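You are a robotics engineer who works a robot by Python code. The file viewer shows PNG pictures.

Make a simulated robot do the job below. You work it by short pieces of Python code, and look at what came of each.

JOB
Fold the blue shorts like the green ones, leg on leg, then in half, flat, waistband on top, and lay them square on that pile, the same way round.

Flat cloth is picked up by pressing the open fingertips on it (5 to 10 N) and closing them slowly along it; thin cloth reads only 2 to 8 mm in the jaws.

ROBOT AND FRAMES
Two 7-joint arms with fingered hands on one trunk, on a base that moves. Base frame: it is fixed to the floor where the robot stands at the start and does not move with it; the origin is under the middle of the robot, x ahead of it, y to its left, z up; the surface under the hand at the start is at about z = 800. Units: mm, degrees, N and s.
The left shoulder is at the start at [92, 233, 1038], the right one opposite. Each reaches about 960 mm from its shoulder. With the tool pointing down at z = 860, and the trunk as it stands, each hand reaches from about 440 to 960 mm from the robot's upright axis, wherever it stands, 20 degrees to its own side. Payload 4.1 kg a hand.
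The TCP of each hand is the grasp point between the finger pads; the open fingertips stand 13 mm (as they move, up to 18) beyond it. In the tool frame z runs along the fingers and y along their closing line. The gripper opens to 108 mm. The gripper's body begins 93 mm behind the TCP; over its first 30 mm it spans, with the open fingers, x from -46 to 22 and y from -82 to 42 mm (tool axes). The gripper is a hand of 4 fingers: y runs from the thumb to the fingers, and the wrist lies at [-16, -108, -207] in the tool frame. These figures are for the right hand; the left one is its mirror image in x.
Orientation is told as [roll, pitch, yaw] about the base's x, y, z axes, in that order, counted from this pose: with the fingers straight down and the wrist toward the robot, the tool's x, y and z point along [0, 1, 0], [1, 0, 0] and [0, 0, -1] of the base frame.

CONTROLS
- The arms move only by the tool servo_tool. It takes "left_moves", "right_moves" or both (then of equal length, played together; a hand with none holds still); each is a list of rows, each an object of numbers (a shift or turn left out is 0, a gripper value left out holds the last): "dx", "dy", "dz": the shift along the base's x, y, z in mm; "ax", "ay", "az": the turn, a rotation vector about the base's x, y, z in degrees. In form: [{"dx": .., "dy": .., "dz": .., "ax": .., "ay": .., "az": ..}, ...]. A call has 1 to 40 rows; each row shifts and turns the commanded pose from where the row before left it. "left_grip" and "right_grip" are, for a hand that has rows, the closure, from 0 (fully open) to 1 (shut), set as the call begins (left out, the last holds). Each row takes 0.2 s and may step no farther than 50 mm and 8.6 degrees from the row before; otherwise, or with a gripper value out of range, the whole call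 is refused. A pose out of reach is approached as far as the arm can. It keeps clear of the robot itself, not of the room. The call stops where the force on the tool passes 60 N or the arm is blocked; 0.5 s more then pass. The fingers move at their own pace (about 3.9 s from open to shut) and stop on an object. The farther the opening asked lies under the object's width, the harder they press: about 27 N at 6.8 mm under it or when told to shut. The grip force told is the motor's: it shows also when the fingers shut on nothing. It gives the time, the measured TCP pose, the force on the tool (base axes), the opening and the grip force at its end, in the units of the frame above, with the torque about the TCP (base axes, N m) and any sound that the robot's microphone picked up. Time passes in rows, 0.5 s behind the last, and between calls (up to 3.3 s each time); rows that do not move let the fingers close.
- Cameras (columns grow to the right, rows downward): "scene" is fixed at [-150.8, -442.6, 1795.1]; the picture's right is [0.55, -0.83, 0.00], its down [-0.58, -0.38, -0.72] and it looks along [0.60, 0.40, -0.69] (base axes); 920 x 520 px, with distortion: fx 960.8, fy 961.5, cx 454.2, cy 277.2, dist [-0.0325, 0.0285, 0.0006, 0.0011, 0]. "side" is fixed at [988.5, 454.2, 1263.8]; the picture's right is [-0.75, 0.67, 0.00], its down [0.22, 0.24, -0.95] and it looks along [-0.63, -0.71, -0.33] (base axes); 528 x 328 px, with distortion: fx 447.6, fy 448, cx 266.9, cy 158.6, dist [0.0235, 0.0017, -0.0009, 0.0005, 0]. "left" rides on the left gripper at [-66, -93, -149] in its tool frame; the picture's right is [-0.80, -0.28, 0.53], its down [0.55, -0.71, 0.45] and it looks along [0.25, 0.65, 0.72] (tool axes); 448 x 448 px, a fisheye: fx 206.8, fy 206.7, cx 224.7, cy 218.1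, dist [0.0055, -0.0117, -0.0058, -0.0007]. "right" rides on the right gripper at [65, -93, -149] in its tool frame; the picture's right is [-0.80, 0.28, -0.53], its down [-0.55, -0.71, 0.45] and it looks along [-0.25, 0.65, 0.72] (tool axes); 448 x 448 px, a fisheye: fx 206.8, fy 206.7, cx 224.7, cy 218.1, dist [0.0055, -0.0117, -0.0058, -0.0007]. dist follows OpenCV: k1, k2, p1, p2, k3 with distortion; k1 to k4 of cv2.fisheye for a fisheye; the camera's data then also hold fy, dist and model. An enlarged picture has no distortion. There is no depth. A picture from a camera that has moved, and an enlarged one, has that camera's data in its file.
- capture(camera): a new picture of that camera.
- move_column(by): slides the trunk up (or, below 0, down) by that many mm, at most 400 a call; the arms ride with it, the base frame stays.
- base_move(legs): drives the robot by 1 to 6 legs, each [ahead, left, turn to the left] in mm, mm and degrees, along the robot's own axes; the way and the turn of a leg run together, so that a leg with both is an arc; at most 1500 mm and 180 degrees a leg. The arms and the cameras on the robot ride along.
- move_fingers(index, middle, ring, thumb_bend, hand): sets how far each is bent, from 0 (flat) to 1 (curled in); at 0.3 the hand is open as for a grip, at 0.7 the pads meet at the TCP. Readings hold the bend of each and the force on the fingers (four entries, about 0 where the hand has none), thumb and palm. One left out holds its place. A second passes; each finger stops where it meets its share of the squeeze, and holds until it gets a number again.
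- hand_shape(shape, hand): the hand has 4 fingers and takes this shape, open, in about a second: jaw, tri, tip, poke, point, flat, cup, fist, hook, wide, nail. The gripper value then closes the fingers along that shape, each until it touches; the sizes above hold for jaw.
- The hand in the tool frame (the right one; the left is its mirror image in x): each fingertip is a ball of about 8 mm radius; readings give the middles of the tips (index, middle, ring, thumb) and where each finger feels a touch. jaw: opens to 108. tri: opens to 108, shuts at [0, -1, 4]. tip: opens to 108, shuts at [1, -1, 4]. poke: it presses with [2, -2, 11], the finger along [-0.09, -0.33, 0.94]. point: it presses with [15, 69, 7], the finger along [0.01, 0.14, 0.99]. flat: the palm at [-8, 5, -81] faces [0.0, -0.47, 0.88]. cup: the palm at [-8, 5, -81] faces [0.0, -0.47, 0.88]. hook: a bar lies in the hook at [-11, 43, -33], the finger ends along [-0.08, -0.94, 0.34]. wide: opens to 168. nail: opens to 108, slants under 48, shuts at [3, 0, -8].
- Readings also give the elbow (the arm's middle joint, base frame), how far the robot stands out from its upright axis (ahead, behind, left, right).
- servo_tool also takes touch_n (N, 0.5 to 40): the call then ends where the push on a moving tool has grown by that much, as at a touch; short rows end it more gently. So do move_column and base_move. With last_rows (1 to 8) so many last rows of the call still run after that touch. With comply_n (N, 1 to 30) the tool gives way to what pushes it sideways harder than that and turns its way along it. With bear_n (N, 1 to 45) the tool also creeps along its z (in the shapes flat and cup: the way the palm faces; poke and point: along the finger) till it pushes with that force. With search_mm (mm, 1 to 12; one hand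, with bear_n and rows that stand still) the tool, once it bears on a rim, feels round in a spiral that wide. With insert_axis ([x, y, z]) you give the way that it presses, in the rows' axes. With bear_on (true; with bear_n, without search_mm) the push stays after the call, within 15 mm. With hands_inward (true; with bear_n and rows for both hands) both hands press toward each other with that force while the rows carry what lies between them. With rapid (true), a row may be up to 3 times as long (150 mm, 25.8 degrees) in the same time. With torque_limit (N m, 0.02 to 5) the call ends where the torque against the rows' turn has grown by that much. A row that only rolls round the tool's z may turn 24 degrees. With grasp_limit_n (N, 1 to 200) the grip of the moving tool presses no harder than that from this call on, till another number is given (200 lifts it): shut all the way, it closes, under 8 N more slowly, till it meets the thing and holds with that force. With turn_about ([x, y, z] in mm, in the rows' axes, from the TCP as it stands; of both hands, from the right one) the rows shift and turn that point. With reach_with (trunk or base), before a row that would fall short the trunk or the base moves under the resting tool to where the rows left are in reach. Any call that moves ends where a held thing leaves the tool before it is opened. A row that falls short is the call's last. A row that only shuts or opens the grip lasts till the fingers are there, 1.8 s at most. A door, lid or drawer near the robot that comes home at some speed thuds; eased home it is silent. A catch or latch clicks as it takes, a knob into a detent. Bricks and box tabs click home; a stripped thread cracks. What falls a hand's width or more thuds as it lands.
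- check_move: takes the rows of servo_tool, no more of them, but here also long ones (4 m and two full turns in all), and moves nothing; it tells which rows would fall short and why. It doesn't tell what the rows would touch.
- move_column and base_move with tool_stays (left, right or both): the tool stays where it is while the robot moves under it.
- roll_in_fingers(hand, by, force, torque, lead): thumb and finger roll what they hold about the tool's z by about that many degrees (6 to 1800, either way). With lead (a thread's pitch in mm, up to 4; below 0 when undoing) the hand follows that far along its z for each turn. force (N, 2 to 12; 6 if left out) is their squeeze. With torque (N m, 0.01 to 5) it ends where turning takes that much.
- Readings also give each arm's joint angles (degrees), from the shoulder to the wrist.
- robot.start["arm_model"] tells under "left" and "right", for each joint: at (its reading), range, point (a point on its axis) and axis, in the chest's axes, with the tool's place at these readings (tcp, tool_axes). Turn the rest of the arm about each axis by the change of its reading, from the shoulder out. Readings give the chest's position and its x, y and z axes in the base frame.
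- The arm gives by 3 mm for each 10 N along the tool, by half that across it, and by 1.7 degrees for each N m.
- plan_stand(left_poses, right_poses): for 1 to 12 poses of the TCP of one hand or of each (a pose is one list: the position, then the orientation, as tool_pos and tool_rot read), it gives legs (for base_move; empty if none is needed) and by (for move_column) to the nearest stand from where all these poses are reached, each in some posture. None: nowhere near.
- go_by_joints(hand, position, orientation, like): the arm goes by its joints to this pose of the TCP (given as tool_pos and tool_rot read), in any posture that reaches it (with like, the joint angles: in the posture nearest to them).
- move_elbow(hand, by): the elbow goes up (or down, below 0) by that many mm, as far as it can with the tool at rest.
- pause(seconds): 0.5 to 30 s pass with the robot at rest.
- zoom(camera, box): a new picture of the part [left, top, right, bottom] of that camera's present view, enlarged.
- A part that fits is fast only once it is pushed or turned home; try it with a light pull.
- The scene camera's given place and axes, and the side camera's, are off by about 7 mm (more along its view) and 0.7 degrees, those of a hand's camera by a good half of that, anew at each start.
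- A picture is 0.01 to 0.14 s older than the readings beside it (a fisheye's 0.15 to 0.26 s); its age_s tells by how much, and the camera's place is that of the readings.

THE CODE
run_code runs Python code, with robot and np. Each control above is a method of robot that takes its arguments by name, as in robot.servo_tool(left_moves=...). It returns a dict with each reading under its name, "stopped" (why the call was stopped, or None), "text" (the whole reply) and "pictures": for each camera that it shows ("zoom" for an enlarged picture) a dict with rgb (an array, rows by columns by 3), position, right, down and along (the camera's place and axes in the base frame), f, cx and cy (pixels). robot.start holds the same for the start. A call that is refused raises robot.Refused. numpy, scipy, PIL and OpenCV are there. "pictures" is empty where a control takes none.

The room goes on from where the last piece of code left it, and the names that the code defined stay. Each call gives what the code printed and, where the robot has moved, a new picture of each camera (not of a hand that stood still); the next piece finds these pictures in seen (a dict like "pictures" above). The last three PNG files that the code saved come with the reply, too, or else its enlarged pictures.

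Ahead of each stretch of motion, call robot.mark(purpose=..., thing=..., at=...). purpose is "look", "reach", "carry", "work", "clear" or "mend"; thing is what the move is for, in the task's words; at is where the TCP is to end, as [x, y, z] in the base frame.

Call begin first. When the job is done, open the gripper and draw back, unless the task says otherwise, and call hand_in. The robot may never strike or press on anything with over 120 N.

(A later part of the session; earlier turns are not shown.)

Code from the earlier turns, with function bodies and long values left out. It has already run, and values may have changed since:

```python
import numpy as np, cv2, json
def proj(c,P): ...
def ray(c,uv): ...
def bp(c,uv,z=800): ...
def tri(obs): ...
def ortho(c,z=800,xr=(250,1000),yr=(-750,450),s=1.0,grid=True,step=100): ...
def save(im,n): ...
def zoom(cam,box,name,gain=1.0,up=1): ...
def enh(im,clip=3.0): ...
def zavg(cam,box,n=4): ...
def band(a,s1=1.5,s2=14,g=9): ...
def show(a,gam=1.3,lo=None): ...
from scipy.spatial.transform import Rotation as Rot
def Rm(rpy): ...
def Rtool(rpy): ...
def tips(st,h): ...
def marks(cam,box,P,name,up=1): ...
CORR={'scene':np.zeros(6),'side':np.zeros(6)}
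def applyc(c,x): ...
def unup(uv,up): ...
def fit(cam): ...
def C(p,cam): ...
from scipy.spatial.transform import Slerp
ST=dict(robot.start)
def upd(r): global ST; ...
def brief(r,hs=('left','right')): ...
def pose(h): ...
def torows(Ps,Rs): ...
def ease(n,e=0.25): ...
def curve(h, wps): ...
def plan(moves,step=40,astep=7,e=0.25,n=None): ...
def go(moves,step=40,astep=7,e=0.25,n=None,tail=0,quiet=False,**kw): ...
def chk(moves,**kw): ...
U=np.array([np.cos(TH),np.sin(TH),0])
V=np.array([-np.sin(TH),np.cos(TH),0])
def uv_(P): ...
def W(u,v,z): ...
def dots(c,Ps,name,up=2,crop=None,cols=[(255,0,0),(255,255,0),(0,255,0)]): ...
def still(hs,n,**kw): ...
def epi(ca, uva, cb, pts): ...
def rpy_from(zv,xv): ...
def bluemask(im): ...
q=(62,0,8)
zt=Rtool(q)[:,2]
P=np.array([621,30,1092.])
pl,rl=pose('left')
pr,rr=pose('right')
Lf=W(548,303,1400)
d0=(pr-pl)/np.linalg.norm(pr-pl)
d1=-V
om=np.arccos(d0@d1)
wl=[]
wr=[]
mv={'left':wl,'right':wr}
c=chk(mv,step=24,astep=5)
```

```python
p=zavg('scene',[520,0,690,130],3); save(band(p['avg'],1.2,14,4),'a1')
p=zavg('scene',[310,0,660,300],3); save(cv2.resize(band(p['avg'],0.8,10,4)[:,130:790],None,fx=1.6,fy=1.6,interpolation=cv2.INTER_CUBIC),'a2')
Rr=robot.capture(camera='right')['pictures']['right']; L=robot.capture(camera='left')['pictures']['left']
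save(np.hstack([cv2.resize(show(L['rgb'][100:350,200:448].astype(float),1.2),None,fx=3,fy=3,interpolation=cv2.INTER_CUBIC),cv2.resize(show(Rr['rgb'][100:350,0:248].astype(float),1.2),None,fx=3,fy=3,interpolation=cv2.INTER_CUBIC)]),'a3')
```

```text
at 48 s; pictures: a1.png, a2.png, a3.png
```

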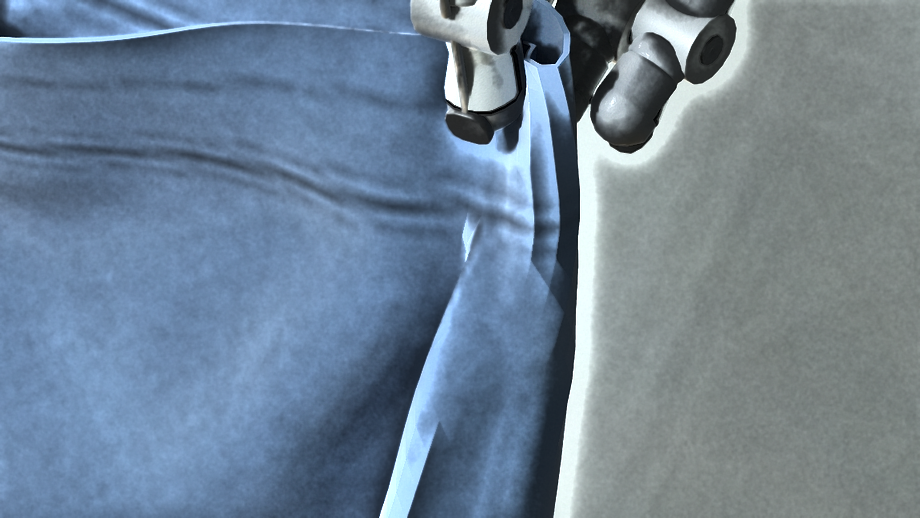

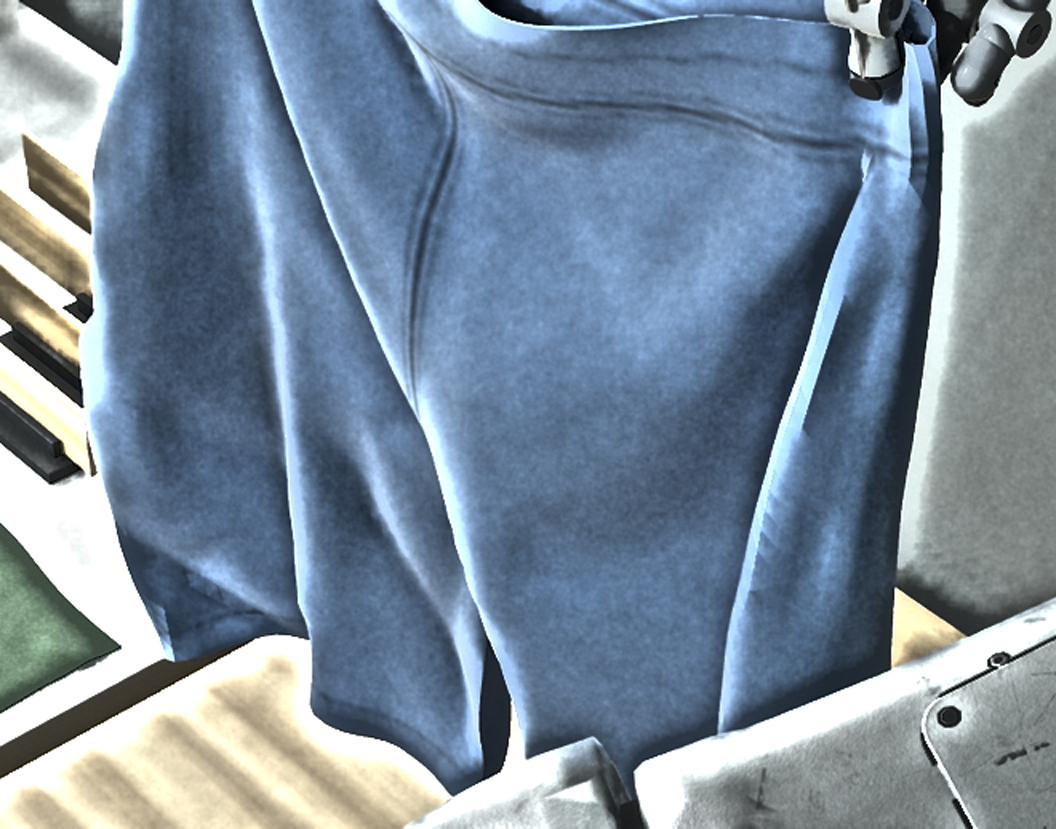

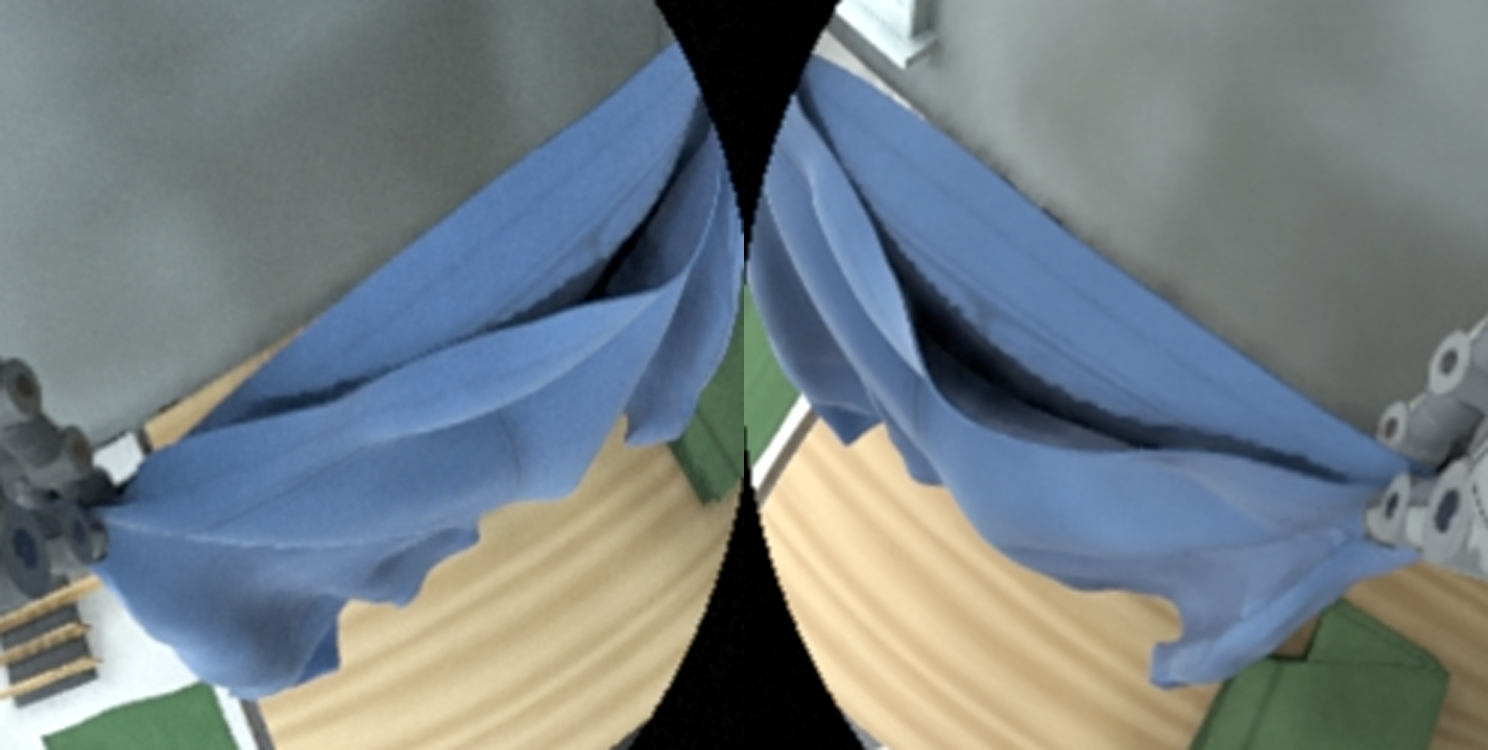

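```python
sc=C(robot.capture(camera='scene')['pictures']['scene'],'scene'); sd=C(robot.capture(camera='side')['pictures']['side'],'side')
save(cv2.resize(show(sd['rgb'][120:328,190:440].astype(float),1.1),None,fx=4,fy=4,interpolation=cv2.INTER_CUBIC),'a1')
save(cv2.resize(show(sc['rgb'][130:310,320:640].astype(float),1.8),None,fx=3,fy=3,interpolation=cv2.INTER_CUBIC),'a2')
for nm,a,b in [('L outer hem',(357,235),(358,297)),('L inner hem',(461,284),(278,240))]:
    P,e=tri([(sc,a),(sd,b)]); print(nm,uv_(P),e)
P,e=tri([(Rr,((1155-744)/3,100+680/3)),(L,(200+628/3,100+443/3))]); print('R outer hem',uv_(P),e)
P,e=tri([(Rr,((850-744)/3,100+443/3)),(L,(200+338/3,100+668/3))]); print('L outer hem',uv_(P),e)
print(ST['robot x, y, heading'],ST['chest position'],ST['left_elbow'],ST['right_elbow'],ST['left_joint angles'],ST['right_joint angles'])
AM=robot.start['arm_model']
for h in AM:
    p=np.array(AM[h]['point']); print(h,np.round(np.linalg.norm(np.diff(np.vstack([p,AM[h]['tcp']]),axis=0),axis=1)))
```

```text
L outer hem [526.9 327.5 929.4] [9.7, 9.7]
L inner hem [558.4 166.3 934.2] [1.4, 1.4]
R outer hem [507.4 -70.4 853.4] [17.8, 17.8]
L outer hem [504.7 330.4 898.6] [1.1, 1.1]
[2.0, -1.4, -0.1] [5.5, 0.3, 1337.5] [369.0, 478.9, 1459.0] [351.0, -471.0, 1513.0] [90.4, 64.4, -48.9, 118.9, 82.8, -91.1, 60.2] [101.7, 66.5, -54.1, 110.1, -96.2, 106.7, -103.2]
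left [ 74. 115. 270. 110. 234.  55. 180.]
right [ 74. 115. 270. 110. 234.  55. 180.]
at 48 s; pictures: a1.png, a2.png
```

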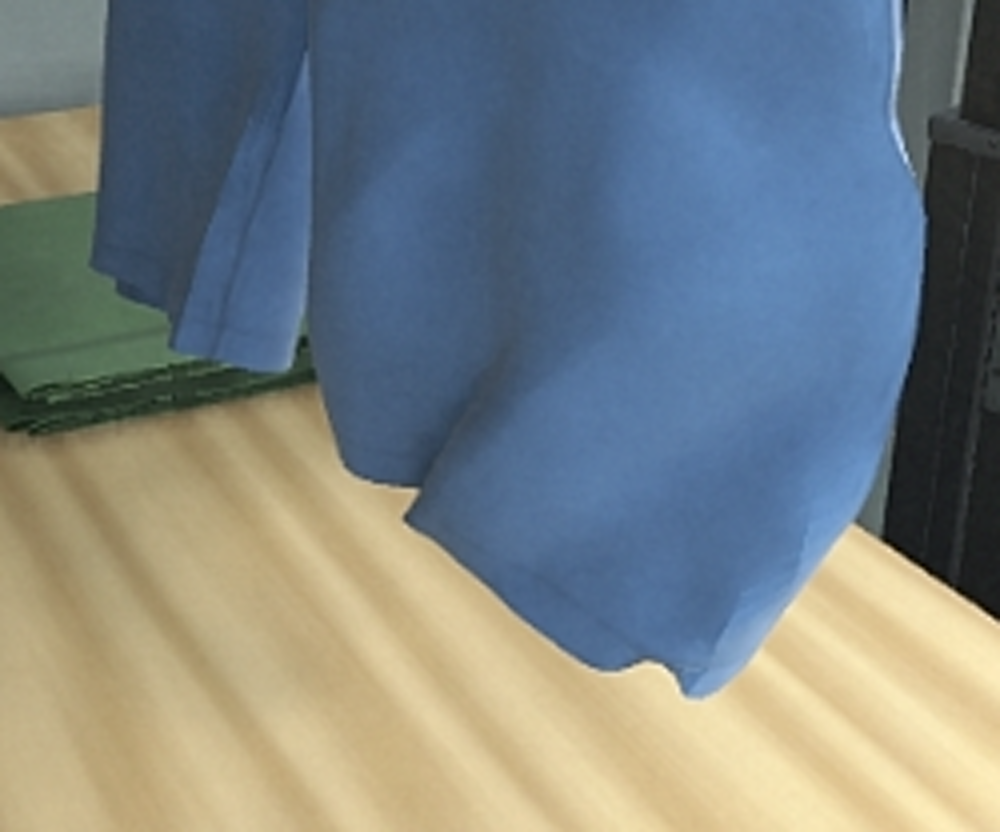

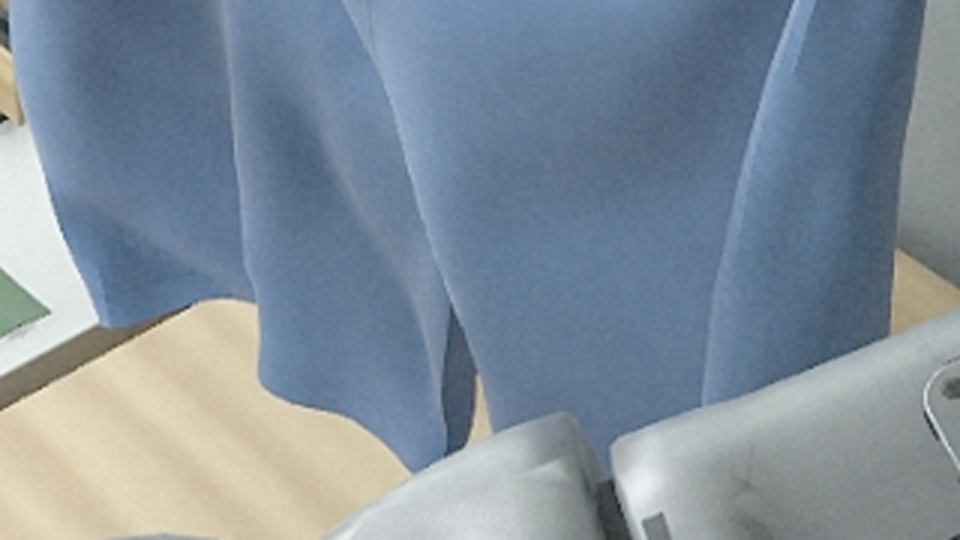

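```python
def sweep(u0,u1,z0,z1,p0,p1,y0=0):
    return {h:[((u0,s*169,z0),(0,p0,-s*y0)),((u1,s*169,z1),(0,p1,0))] for h,s in(('left',1),('right',-1))}
for a in [(380,880,1400,935,0,-10),(380,880,1400,935,-15,-10),(400,900,1400,935,-15,-15),(340,880,1400,935,-20,-10,15)]:
    print(a); c=chk(sweep(*a))
```

```text
(380, 880, 1400, 935, 0, -10)
Traceback (most recent call last):
  File "code28", line 5, in <module>
    print(a); c=chk(sweep(*a))
                ~~~^^^^^^^^^^^
  File "code11", line 51, in chk
    r=robot.check_move(**o); print(N,r['text'][:900]); return r
Refused: the rows must be a list of 1 to 40 entries
at 48 s; pictures: none, as the robot has not moved
```

```python
def chk2(moves,sub=4,short=True):
    o={}
    for h,w in moves.items():
        P,R=curve(h,w); T=np.arange(len(P)); s=np.linspace(0,T[-1],sub*(len(P)-1)+1)
        o[h+'_moves']=torows(np.stack([np.interp(s,T,P[:,i]) for i in range(3)],1),Slerp(T,R)(s))
    r=robot.check_move(**o); t='\n'.join(l for l in r['text'].split('\n') if 'fingertips' not in l); print(t[:1200]); return 'short' not in t
for a in [(380,880,1400,935,0,-10),(380,880,1400,935,-15,-10),(400,900,1400,935,-15,-15),(340,880,1400,935,-20,-10,15)]:
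    print(a); c=chk2(sweep(*a))
```

```text
(380, 880, 1400, 935, 0, -10)
left hand would fall short: row 4, 5, 6 (row 4: joint 4, 6 at its end (1 is at the shoulder); short by 58.0 mm and 4.0 degrees; another posture of the arm reaches the last pose; with reach_with the robot looks for a place from which the rows are in reach)
(380, 880, 1400, 935, -15, -10)
left hand would fall short: row 3, 4, 5, 6 (row 3: joint 4, 6 at its end (1 is at the shoulder); short by 45.0 mm and 5.0 degrees; another posture of the arm reaches the last pose; with reach_with the robot looks for a place from which the rows are in reach)
(400, 900, 1400, 935, -15, -15)
left hand would fall short: row 3, 4, 5, 6 (row 3: joint 4, 6 at its end (1 is at the shoulder); short by 34.0 mm and 4.0 degrees; another posture of the arm reaches the last pose; with reach_with the robot looks for a place from which the rows are in reach)
(340, 880, 1400, 935, -20, -10, 15)
left hand would fall short: row 2, 3, 4, 5, 6 (row 2: joint 4, 6 at its end (1 is at the shoulder); short by 8.0 mm and 1.0 degrees; another posture of the arm reaches the last pose; with reach_with the robot looks for a place from which the rows are in reach)
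right hand would fall short: row 4, 5 (row 4: joint 4 at its end (1 is at the shoulder); short by 9.0 mm and 2.0 degrees; another posture of the arm reaches the last pose; with reach_with the robot looks for a place from which the rows are in reach)
at 48 s; pictures: scene, side
```

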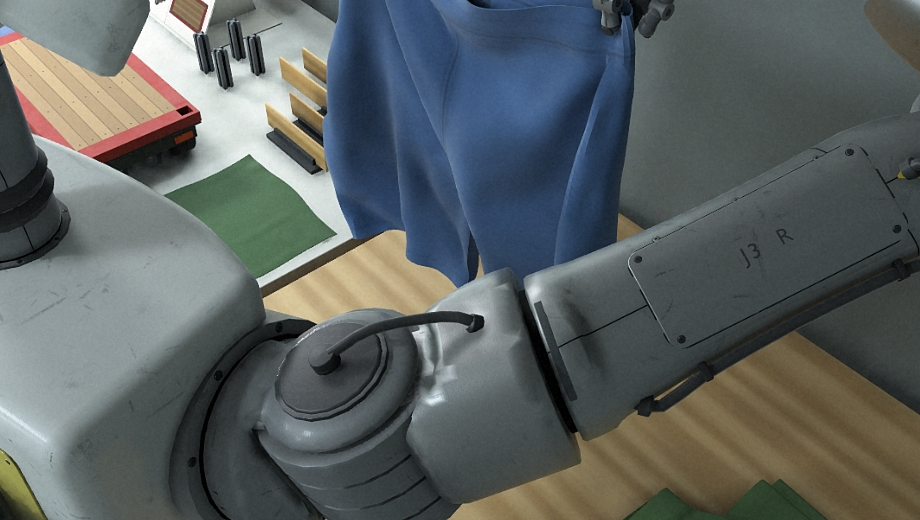

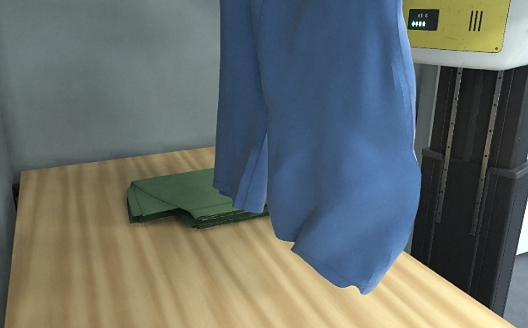

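```python
for u0 in (440,460,480):
    print(u0); chk2({h:[((u0+20,s*169,1380),(0,0,0)),((u0,s*169,1300),(0,0,0)),((u0,s*169,1240),(0,0,0)),((u0+80,s*169,1200),(0,0,0)),((900,s*169,1180),(0,0,0))] for h,s in(('left',1),('right',-1))})
print(W(-250,143,0))
save(ortho(Rr,0,xr=(-700,700),yr=(-900,900),s=0.4,step=200),'a1')
save(np.hstack([ortho(sd,0,xr=(-1500,700),yr=(-1500,900),s=0.3,step=200)]),'a2')
```

```text
440
left hand would fall short: row 5, 6, 7, 8, 9, 10, 11, 12, 13, 14, 15, 16, 17 (row 5: joint 4, 6 at its end (1 is at the shoulder); short by 19.0 mm and 0.0 degrees; another posture of the arm reaches the last pose; with reach_with the robot looks for a place from which the rows are in reach)
460
left hand would fall short: row 6, 7, 8, 9, 10, 11, 12, 13, 14, 15, 16 (row 6: joint 4, 6 at its end (1 is at the shoulder); short by 20.0 mm and 0.0 degrees; another posture of the arm reaches the last pose; with reach_with the robot looks for a place from which the rows are in reach)
480
left hand would fall short: row 7, 8, 9, 10, 11, 12, 13, 14 (row 7: joint 4, 6 at its end (1 is at the shoulder); short by 17.0 mm and 0.0 degrees; another posture of the arm reaches the last pose; with reach_with the robot looks for a place from which the rows are in reach)
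[-206.58313642  200.67986383    0.        ]
at 48 s; pictures: scene, side, a1.png, a2.png
```

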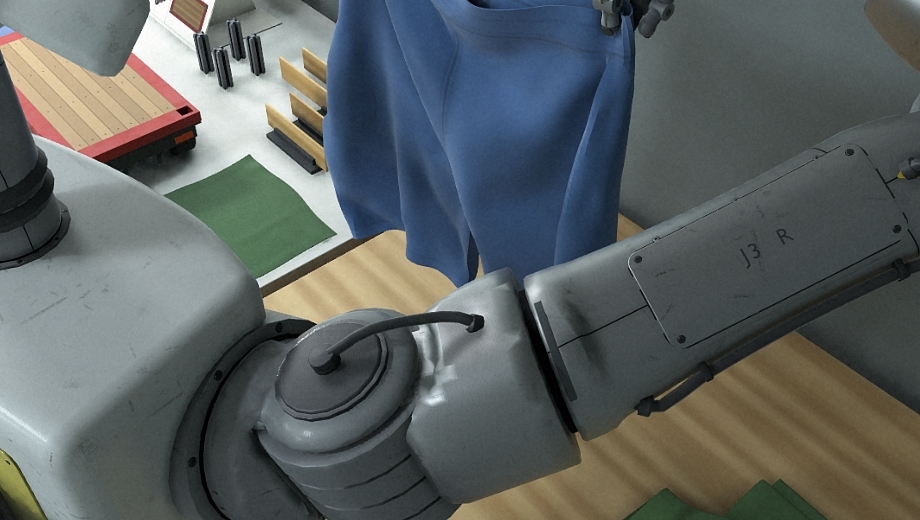

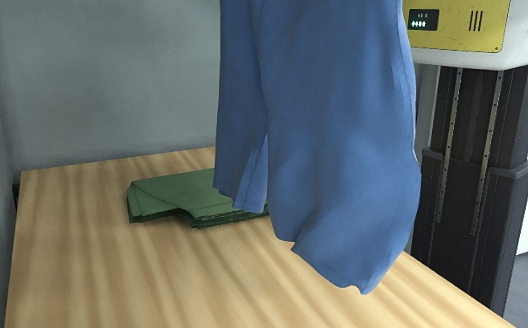

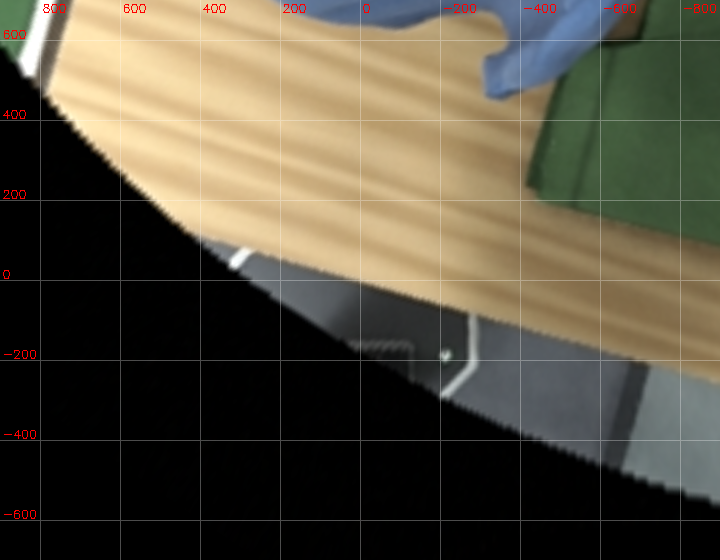

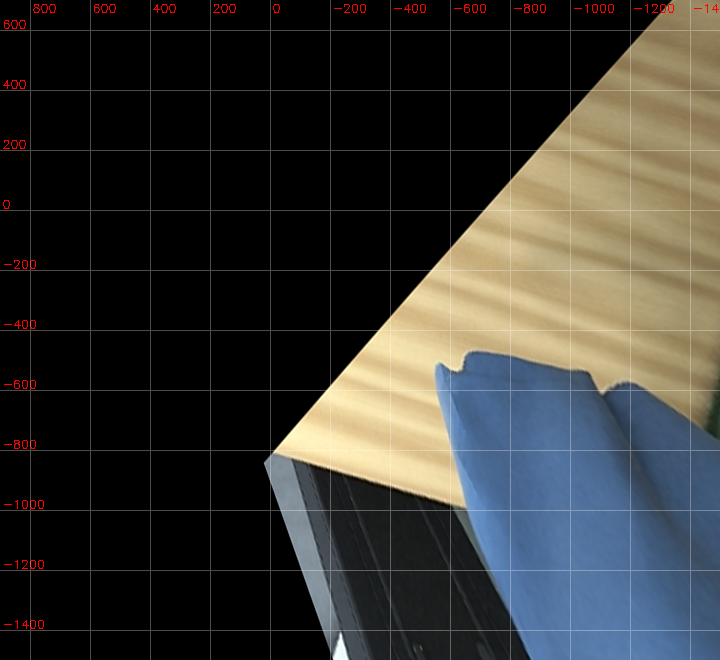

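```python
for u0,yw in ((520,0),(500,10),(480,20)):
    print(u0); chk2({h:[((u0+10,s*169,1380),(0,0,-s*yw)),((u0,s*169,1300),(0,0,-s*yw)),((u0,s*169,1240),(0,0,-s*yw)),((u0+80,s*169,1200),(0,0,0)),((890,s*169,1145),(0,0,0))] for h,s in(('left',1),('right',-1))})
```

```text
520
every row is in reach
500
left hand would fall short: row 9, 10, 11, 12 (row 9: joint 4, 6 at its end (1 is at the shoulder); short by 16.0 mm and 0.0 degrees; another posture of the arm reaches the last pose; with reach_with the robot looks for a place from which the rows are in reach)
480
left hand would fall short: row 8, 9, 10, 11, 12, 13, 14 (row 8: joint 4, 6 at its end (1 is at the shoulder); short by 22.0 mm and 0.0 degrees; another posture of the arm reaches the last pose; with reach_with the robot looks for a place from which the rows are in reach)
at 48 s; pictures: scene, side
```

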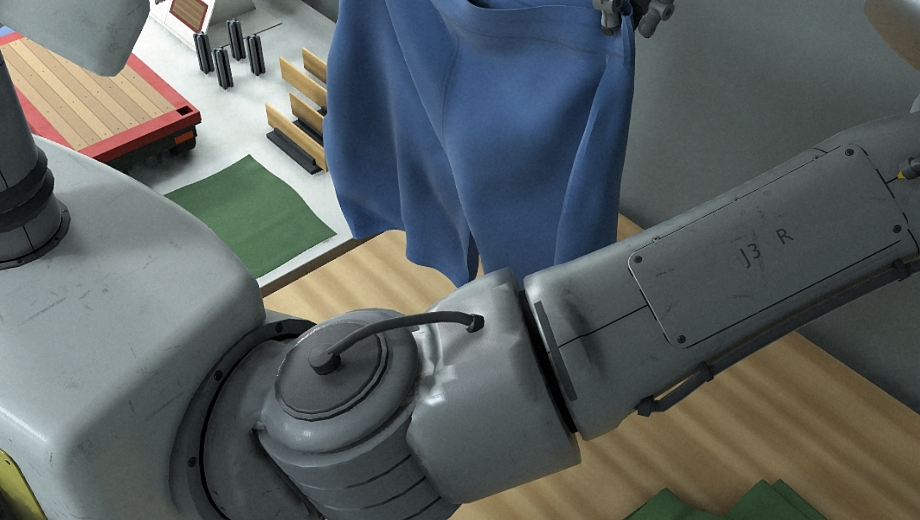

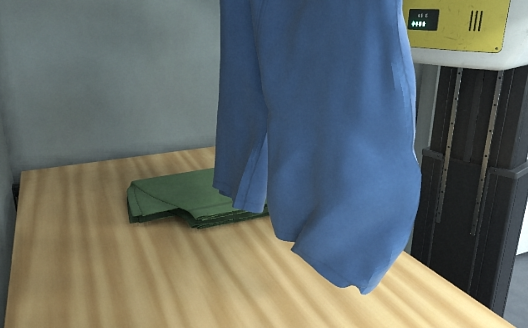

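```python
def leg_to(P,head):
    x,y,h=ST['robot x, y, heading']; th=np.radians(head-h); D=np.array([P[0]-x,P[1]-y]); a=-np.radians(h)-th/2
    d=np.array([[np.cos(a),-np.sin(a)],[np.sin(a),np.cos(a)]])@D*(1 if abs(th)<1e-6 else (th/2)/np.sin(th/2))
    return [float(d[0]),float(d[1]),float(head-h)]
lg=leg_to(W(-335,143,0),-14.4); print(lg)
robot.mark(purpose='carry',thing='blue shorts, to the near edge of the table to spread them',at=[float(x) for x in W(185,143,1400)])
r=upd(robot.base_move(legs=[lg])); brief(r); print(ST['robot x, y, heading'],uv_([*ST['robot x, y, heading'][:2],0]),uv_(pose('left')[0]),uv_(pose('right')[0]))
```

```text
[-317.5804165522769, 185.20128732556452, -14.3]
t 51.4 stopped: None
  left [333.6, 225.7, 1401.1] [0.1, 0.0, -28.8] F [-1.6, -2.8, -0.7] w 0.0 gf 27.2 ff [0.0, 0.0, 0.1, 0.0, 0.0, 0.1]
  right [171.3, -69.9, 1400.2] [-0.1, 0.2, -28.7] F [1.0, 5.9, -2.6] w 0.0 gf 27.2 ff [0.1, 0.0, 0.1, 0.1, 0.0, 0.0]
[-293.7, 223.1, -14.1] [-340.   143.1    0. ] [ 267.   301.6 1401.1] [ 183.3  -25.1 1400.2]
at 52 s; pictures: scene, right, left, side
```

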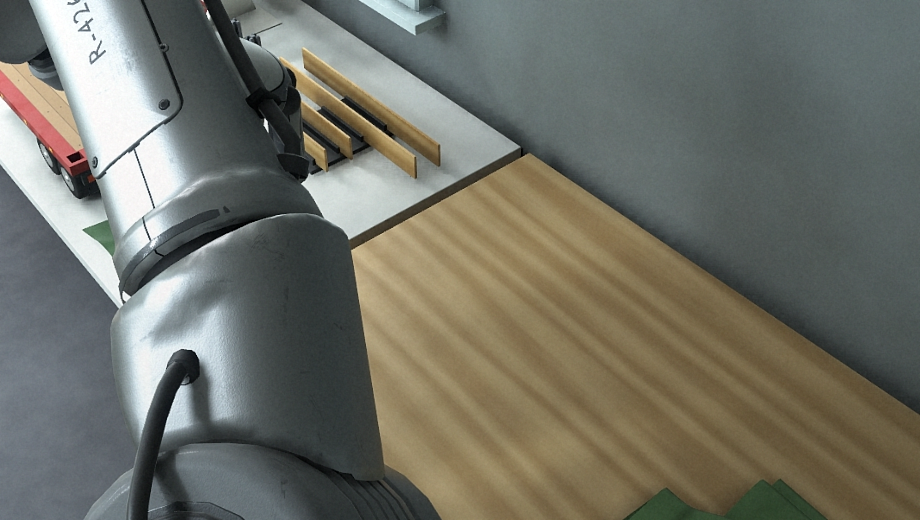

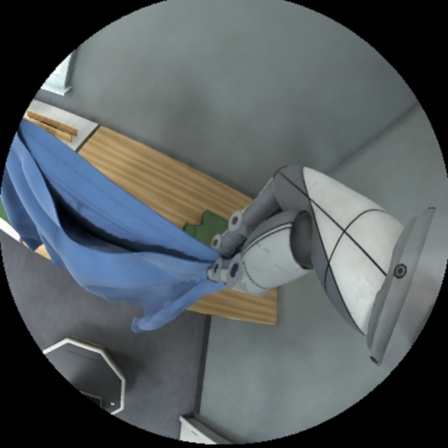

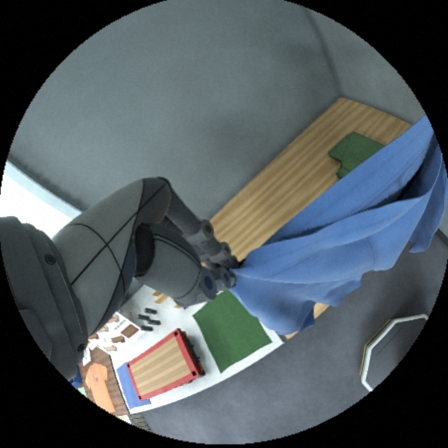

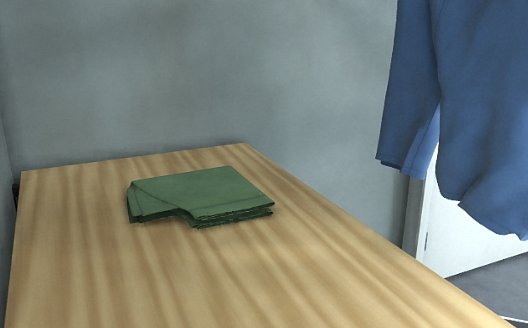

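```python
YW=-14.4
def two(u,z,vc=143,w=338,pitch=0):
    q=(Rot.from_euler('z',YW,degrees=True)*Rot.from_euler('y',pitch,degrees=True)).as_euler('xyz',degrees=True)
    return (W(u,vc+w/2,z),q),(W(u,vc-w/2,z),q)
def both(pts):
    return {'left':[p[0] for p in pts],'right':[p[1] for p in pts]}
mv=both([two(185,1330)])
if chk2(mv):
    r=go(mv,step=14,astep=3,e=0.4)
    r=upd(robot.move_column(by=-320)); brief(r); print(ST['left_elbow'],ST['right_elbow'],ST['chest position'])
```

```text
every row is in reach
t 58.8 stopped: None
  left [256.7, 255.7, 1330.8] [-0.1, 0.0, -14.6] F [0.7, -3.9, 0.6] w 0.0 gf 27.5 ff [0.1, 0.0, 0.0, 0.1, 0.0, 0.0]
  right [172.0, -71.1, 1329.1] [-0.1, 0.1, -14.2] F [1.3, 5.3, -0.8] w 0.0 gf 26.9 ff [0.0, 0.1, 0.1, 0.0, 0.0, 0.0]
t 63.5 stopped: None
  left [255.5, 255.6, 1011.0] [-0.1, 0.0, -14.7] F [-0.9, -4.7, 0.2] w 0.0 gf 26.8 ff [0.0, 0.1, 0.1, 0.1, 0.1, 0.1]
  right [172.2, -70.9, 1010.1] [-0.1, 0.1, -14.2] F [1.0, 4.5, -0.8] w 0.0 gf 26.9 ff [0.0, 0.1, 0.0, 0.0, 0.1, 0.0]
[167.0, 631.0, 1126.0] [-93.0, -348.0, 1162.0] [-288.8, 222.5, 1017.2]
at 64 s; pictures: scene, right, left, side
```

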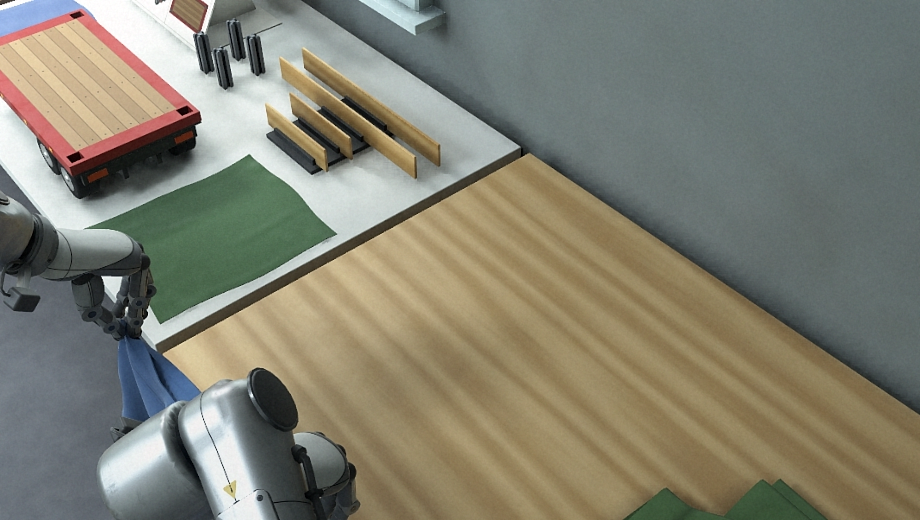

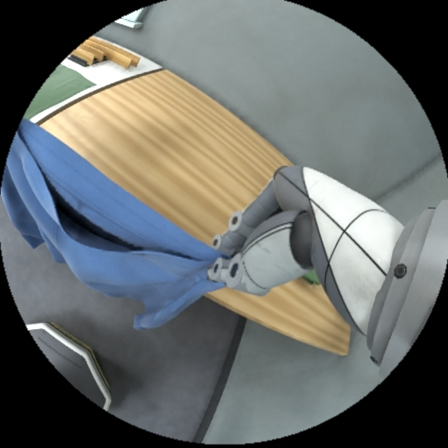

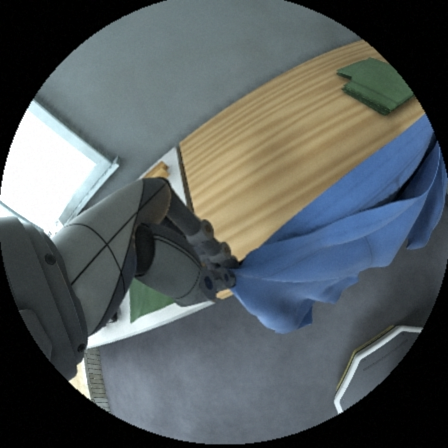

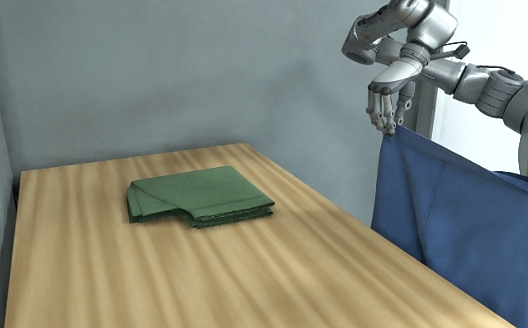

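```python
mv=both([two(200,935),two(270,885),two(400,870),two(520,865)])
if chk2(mv):
    robot.mark(purpose='work',thing='blue shorts, drawn flat over the table edge',at=[float(x) for x in W(810,143,825)])
    r=go(mv,step=20,astep=3,e=0.25); print(ST['left_elbow'],ST['right_elbow'],ST['chest position'])
    z=zoom('scene',[150,230,650,520],'a1',1.5)
```

```text
every row is in reach
t 70.6 stopped: None
  left [581.6, 172.2, 864.8] [0.0, 0.2, -14.1] F [-2.5, -3.9, -0.1] w 0.0 gf 26.8 ff [0.0, 0.0, 0.0, 0.0, 0.0, 0.1]
  right [497.0, -154.0, 864.9] [0.2, -0.1, -14.6] F [-0.3, 4.8, -0.3] w 0.0 gf 27.1 ff [0.0, 0.0, 0.0, 0.0, 0.0, 0.1]
[237.0, 457.0, 1028.0] [63.0, -231.0, 1055.0] [-287.0, 222.1, 1016.9]
at 71 s; pictures: scene, right, left, side, a1.png
```

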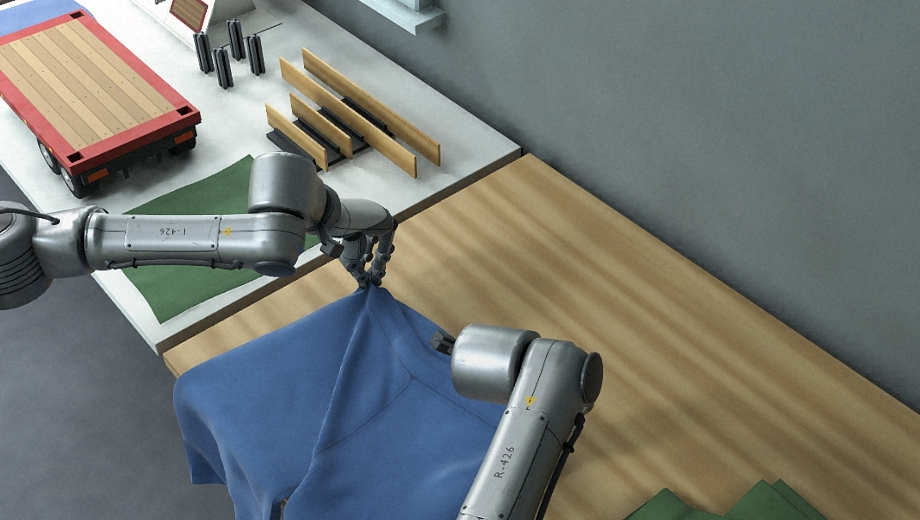

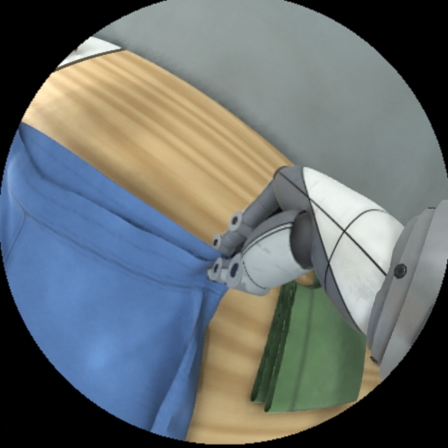

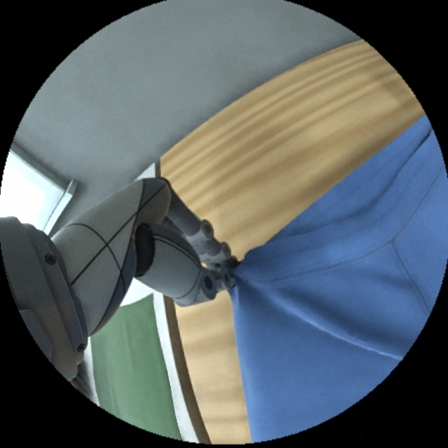

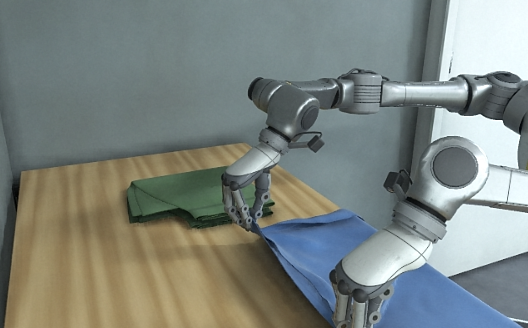

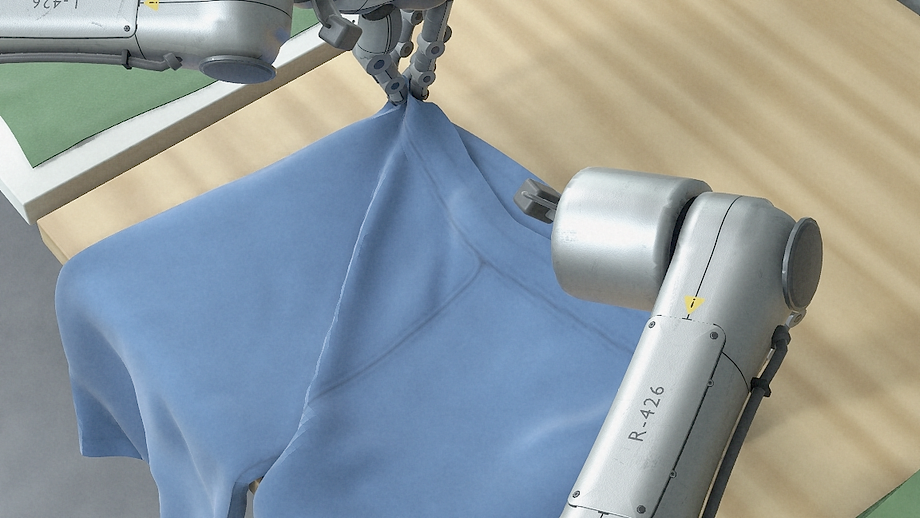

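```python
r=upd(robot.base_move(legs=[[285,0,0]])); brief(r); print(ST['robot x, y, heading'],uv_([*ST['robot x, y, heading'][:2],0]),uv_(pose('left')[0]),uv_(pose('right')[0]))
def orthoT(c,z=803,ur=(200,950),vr=(-250,520),s=1.2,step=100,gam=1.3,grid=True):
    us=np.arange(ur[1],ur[0],-1/s); vs=np.arange(vr[1],vr[0],-1/s)
    A,B=np.meshgrid(us,vs,indexing='ij'); P=A[...,None]*U+B[...,None]*V+np.array([0,0,z])
    uv=proj(c,P).astype(np.float32); src=c['avg'].astype(np.float32) if 'avg' in c else c['rgb'].astype(np.float32)
    im=show(np.clip(cv2.remap(src,uv[...,0],uv[...,1],cv2.INTER_CUBIC),0,255),gam).copy()
    if grid:
        ov=im.copy()
        for x in range(int(np.ceil(ur[0]/step))*step,ur[1]+1,step):
            r=int(round((ur[1]-x)*s)); cv2.line(ov,(0,r),(im.shape[1],r),(255,255,255),1)
            for t in (im,ov): cv2.putText(t,str(x),(2,r-2),0,0.4,(255,0,0),1)
        for y in range(int(np.ceil(vr[0]/step))*step,vr[1]+1,step):
            r=int(round((vr[1]-y)*s)); cv2.line(ov,(r,0),(r,im.shape[0]),(255,255,255),1)
            for t in (im,ov): cv2.putText(t,str(y),(r+2,12),0,0.4,(255,0,0),1)
        im=cv2.addWeighted(im,0.75,ov,0.25,0)
    return im
def cap(cam):
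    p=robot.capture(camera=cam)['pictures'][cam]; return C(p,cam) if cam in CORR else p
save(orthoT(cap('scene')),'a1')
```

```text
t 76.2 stopped: None
  left [856.5, 103.5, 865.5] [0.0, 0.1, -14.0] F [-1.6, -3.1, 0.2] w 0.0 gf 26.4 ff [0.0, 0.1, 0.1, 0.0, 0.0, 0.0]
  right [772.4, -223.0, 865.1] [0.2, -0.2, -14.6] F [1.2, 3.0, 0.5] w 0.0 gf 27.1 ff [0.0, 0.0, 0.0, 0.0, 0.1, 0.1]
[-18.3, 150.6, -14.2] [-55.2 141.3   0. ] [803.9 313.3 865.5] [803.6 -23.9 865.1]
at 76 s; pictures: scene, right, left, side, a1.png
```

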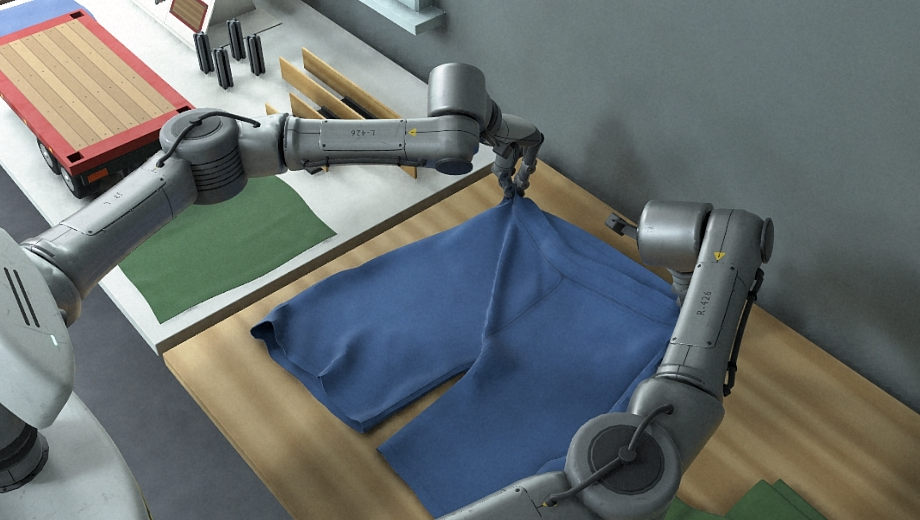

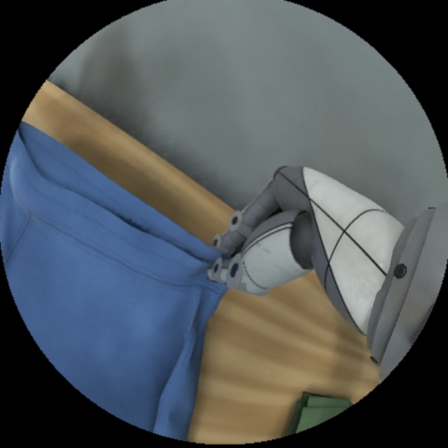

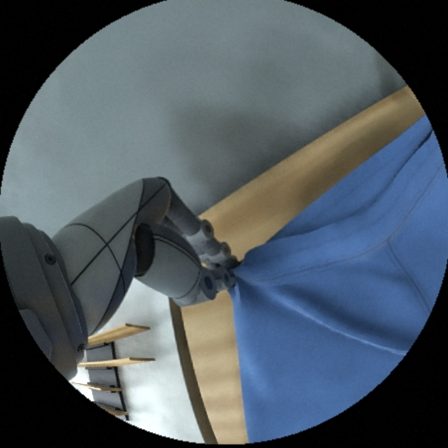

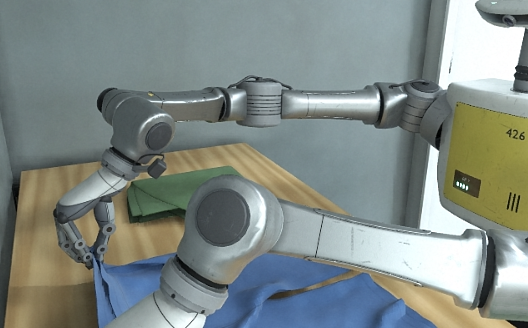

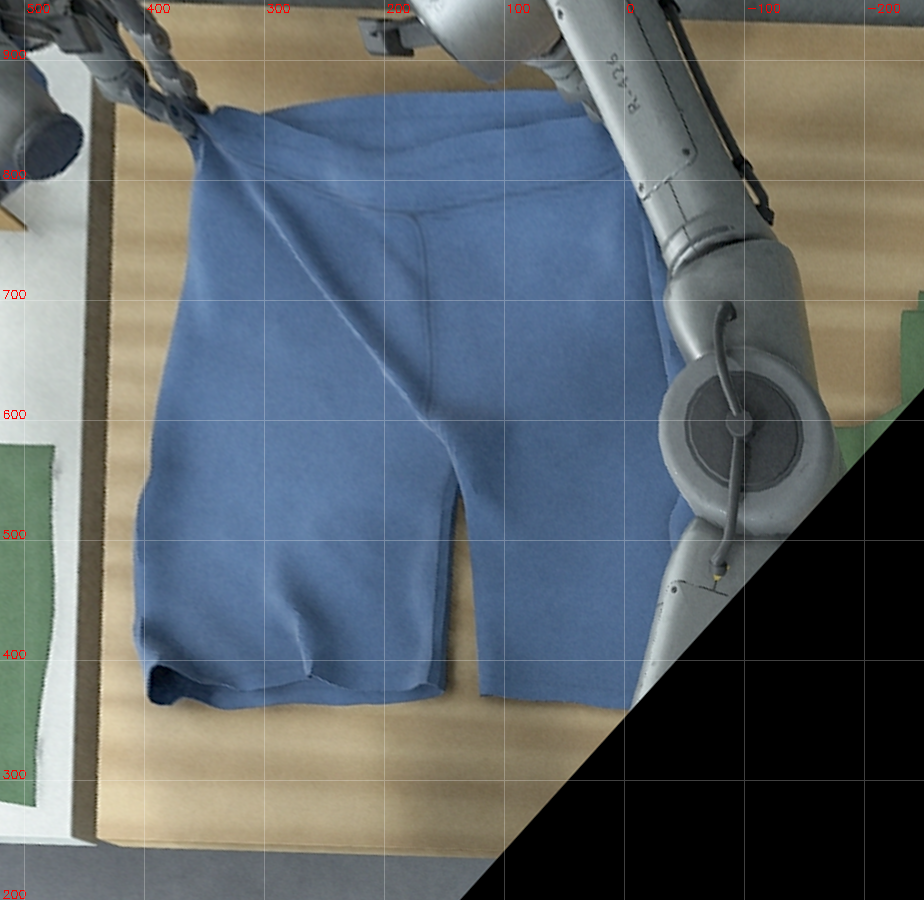

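```python
mv=both([two(812,826,vc=144.5,w=340)])
r=go(mv,step=10,e=0.3)
robot.mark(purpose='clear',thing='waistband of the blue shorts',at=[float(x) for x in W(812,143,900)])
r=still(['left','right'],7,left_grip=0.5,right_grip=0.5)
z=zoom('scene',[430,140,730,360],'a1',1.5)
```

```text
t 77.7 stopped: None
  left [864.6, 102.0, 826.3] [-0.1, 0.2, -14.5] F [-2.2, -4.3, 0.9] w 0.0 gf 27.5 ff [0.0, 0.1, 0.0, 0.0, 0.0, 0.1]
  right [780.6, -225.7, 825.7] [0.2, -0.2, -14.6] F [1.9, 5.6, 1.0] w 0.0 gf 26.8 ff [0.0, 0.1, 0.1, 0.0, 0.0, 0.0]
t 80.5 stopped: None
  left [864.4, 101.8, 826.0] [0.0, 0.2, -14.5] F [-0.7, -0.6, 0.3] w 53.5 gf 0.0 ff [0.0, 0.0, 0.0, 0.1, 0.0, 0.0]
  right [780.4, -226.8, 825.6] [0.2, -0.2, -14.6] F [1.6, 4.1, 0.9] w 54.6 gf 0.0 ff [0.0, 0.0, 0.0, 0.1, 0.1, 0.1]
at 81 s; pictures: scene, right, left, side, a1.png
```

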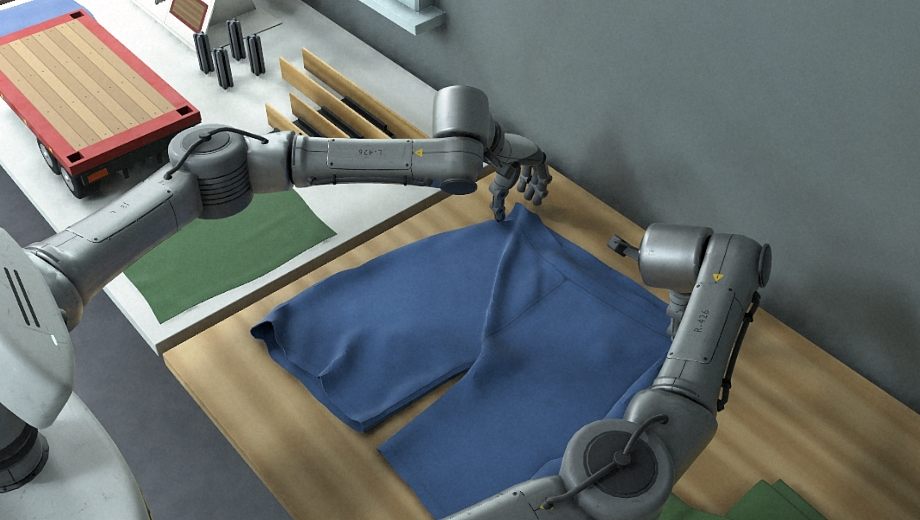

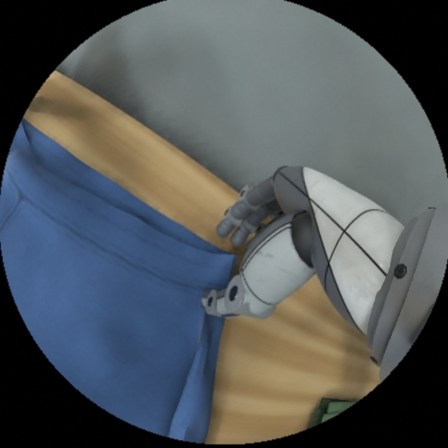

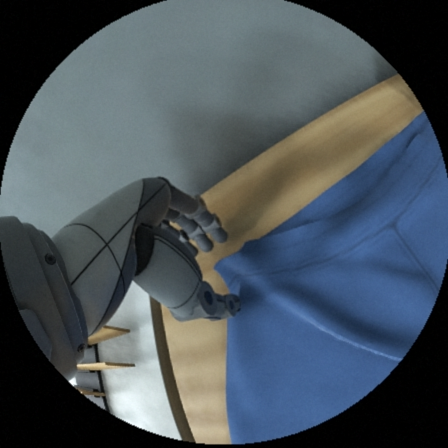

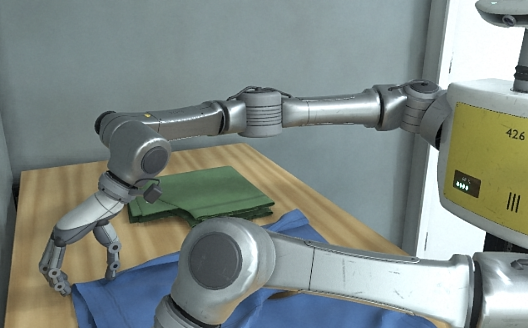

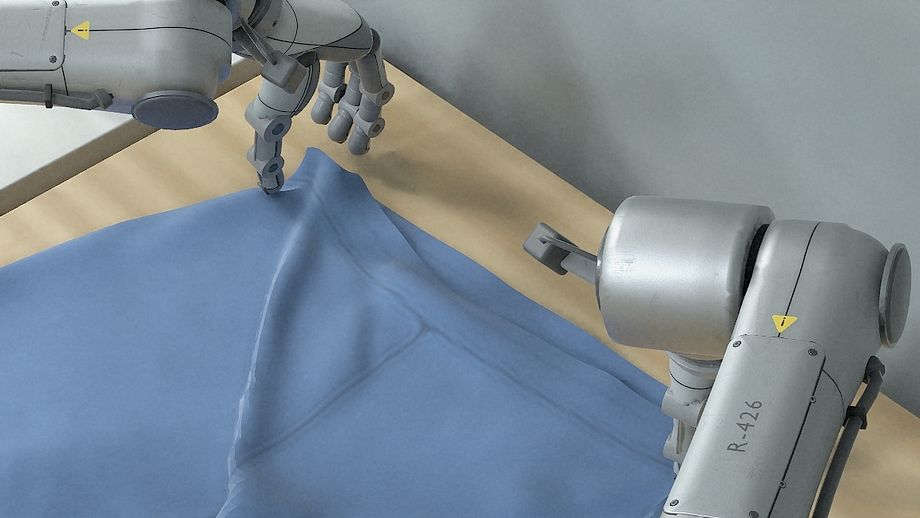

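```python
def Q(yaw,pitch=0,roll=0):
    # yaw in the table frame; pitch about the table's v axis, roll about its u axis, applied after the yaw
    R=Rot.from_euler('z',YW,degrees=True)*Rot.from_euler('x',roll,degrees=True)*Rot.from_euler('y',pitch,degrees=True)*Rot.from_euler('z',yaw,degrees=True)
    return R.as_euler('xyz',degrees=True)
for yw in (90,80,70):
    mv={'left':[(W(808,316,875),Q(0)),(W(640,360,960),Q(-40)),(W(400,395,950),Q(-yw))],'right':[(W(808,-27,875),Q(0)),(W(640,-70,960),Q(40)),(W(400,-105,950),Q(yw))]}
    if chk2(mv):
        robot.mark(purpose='reach',thing='outer hem corners of the blue shorts',at=[float(x) for x in W(385,-105,815)])
        r=go(mv,step=36,astep=7); print(yw,ST['left_elbow'],ST['right_elbow'],ST['left_joint angles'],ST['right_joint angles'])
        save(orthoT(cap('scene')),'a1'); save(orthoT(cap('right')),'a2'); save(orthoT(cap('left')),'a3')
        break
```

```text
right hand would fall short: row 7, 8, 9, 10, 11, 12 (row 7: joint 7 at its end (1 is at the shoulder); short by 30.0 mm and 6.0 degrees; another posture of the arm reaches the last pose; with reach_with the robot looks for a place from which the rows are in reach)
right hand would fall short: row 7, 8, 9, 10, 11, 12 (row 7: joint 7 at its end (1 is at the shoulder); short by 30.0 mm and 6.0 degrees; another posture of the arm reaches the last pose; with reach_with the robot looks for a place from which the rows are in reach)
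right hand would fall short: row 7, 8, 9, 10, 11, 12 (row 7: joint 7 at its end (1 is at the shoulder); short by 30.0 mm and 6.0 degrees; another posture of the arm reaches the last pose; with reach_with the robot looks for a place from which the rows are in reach)
at 81 s; pictures: scene, side
```

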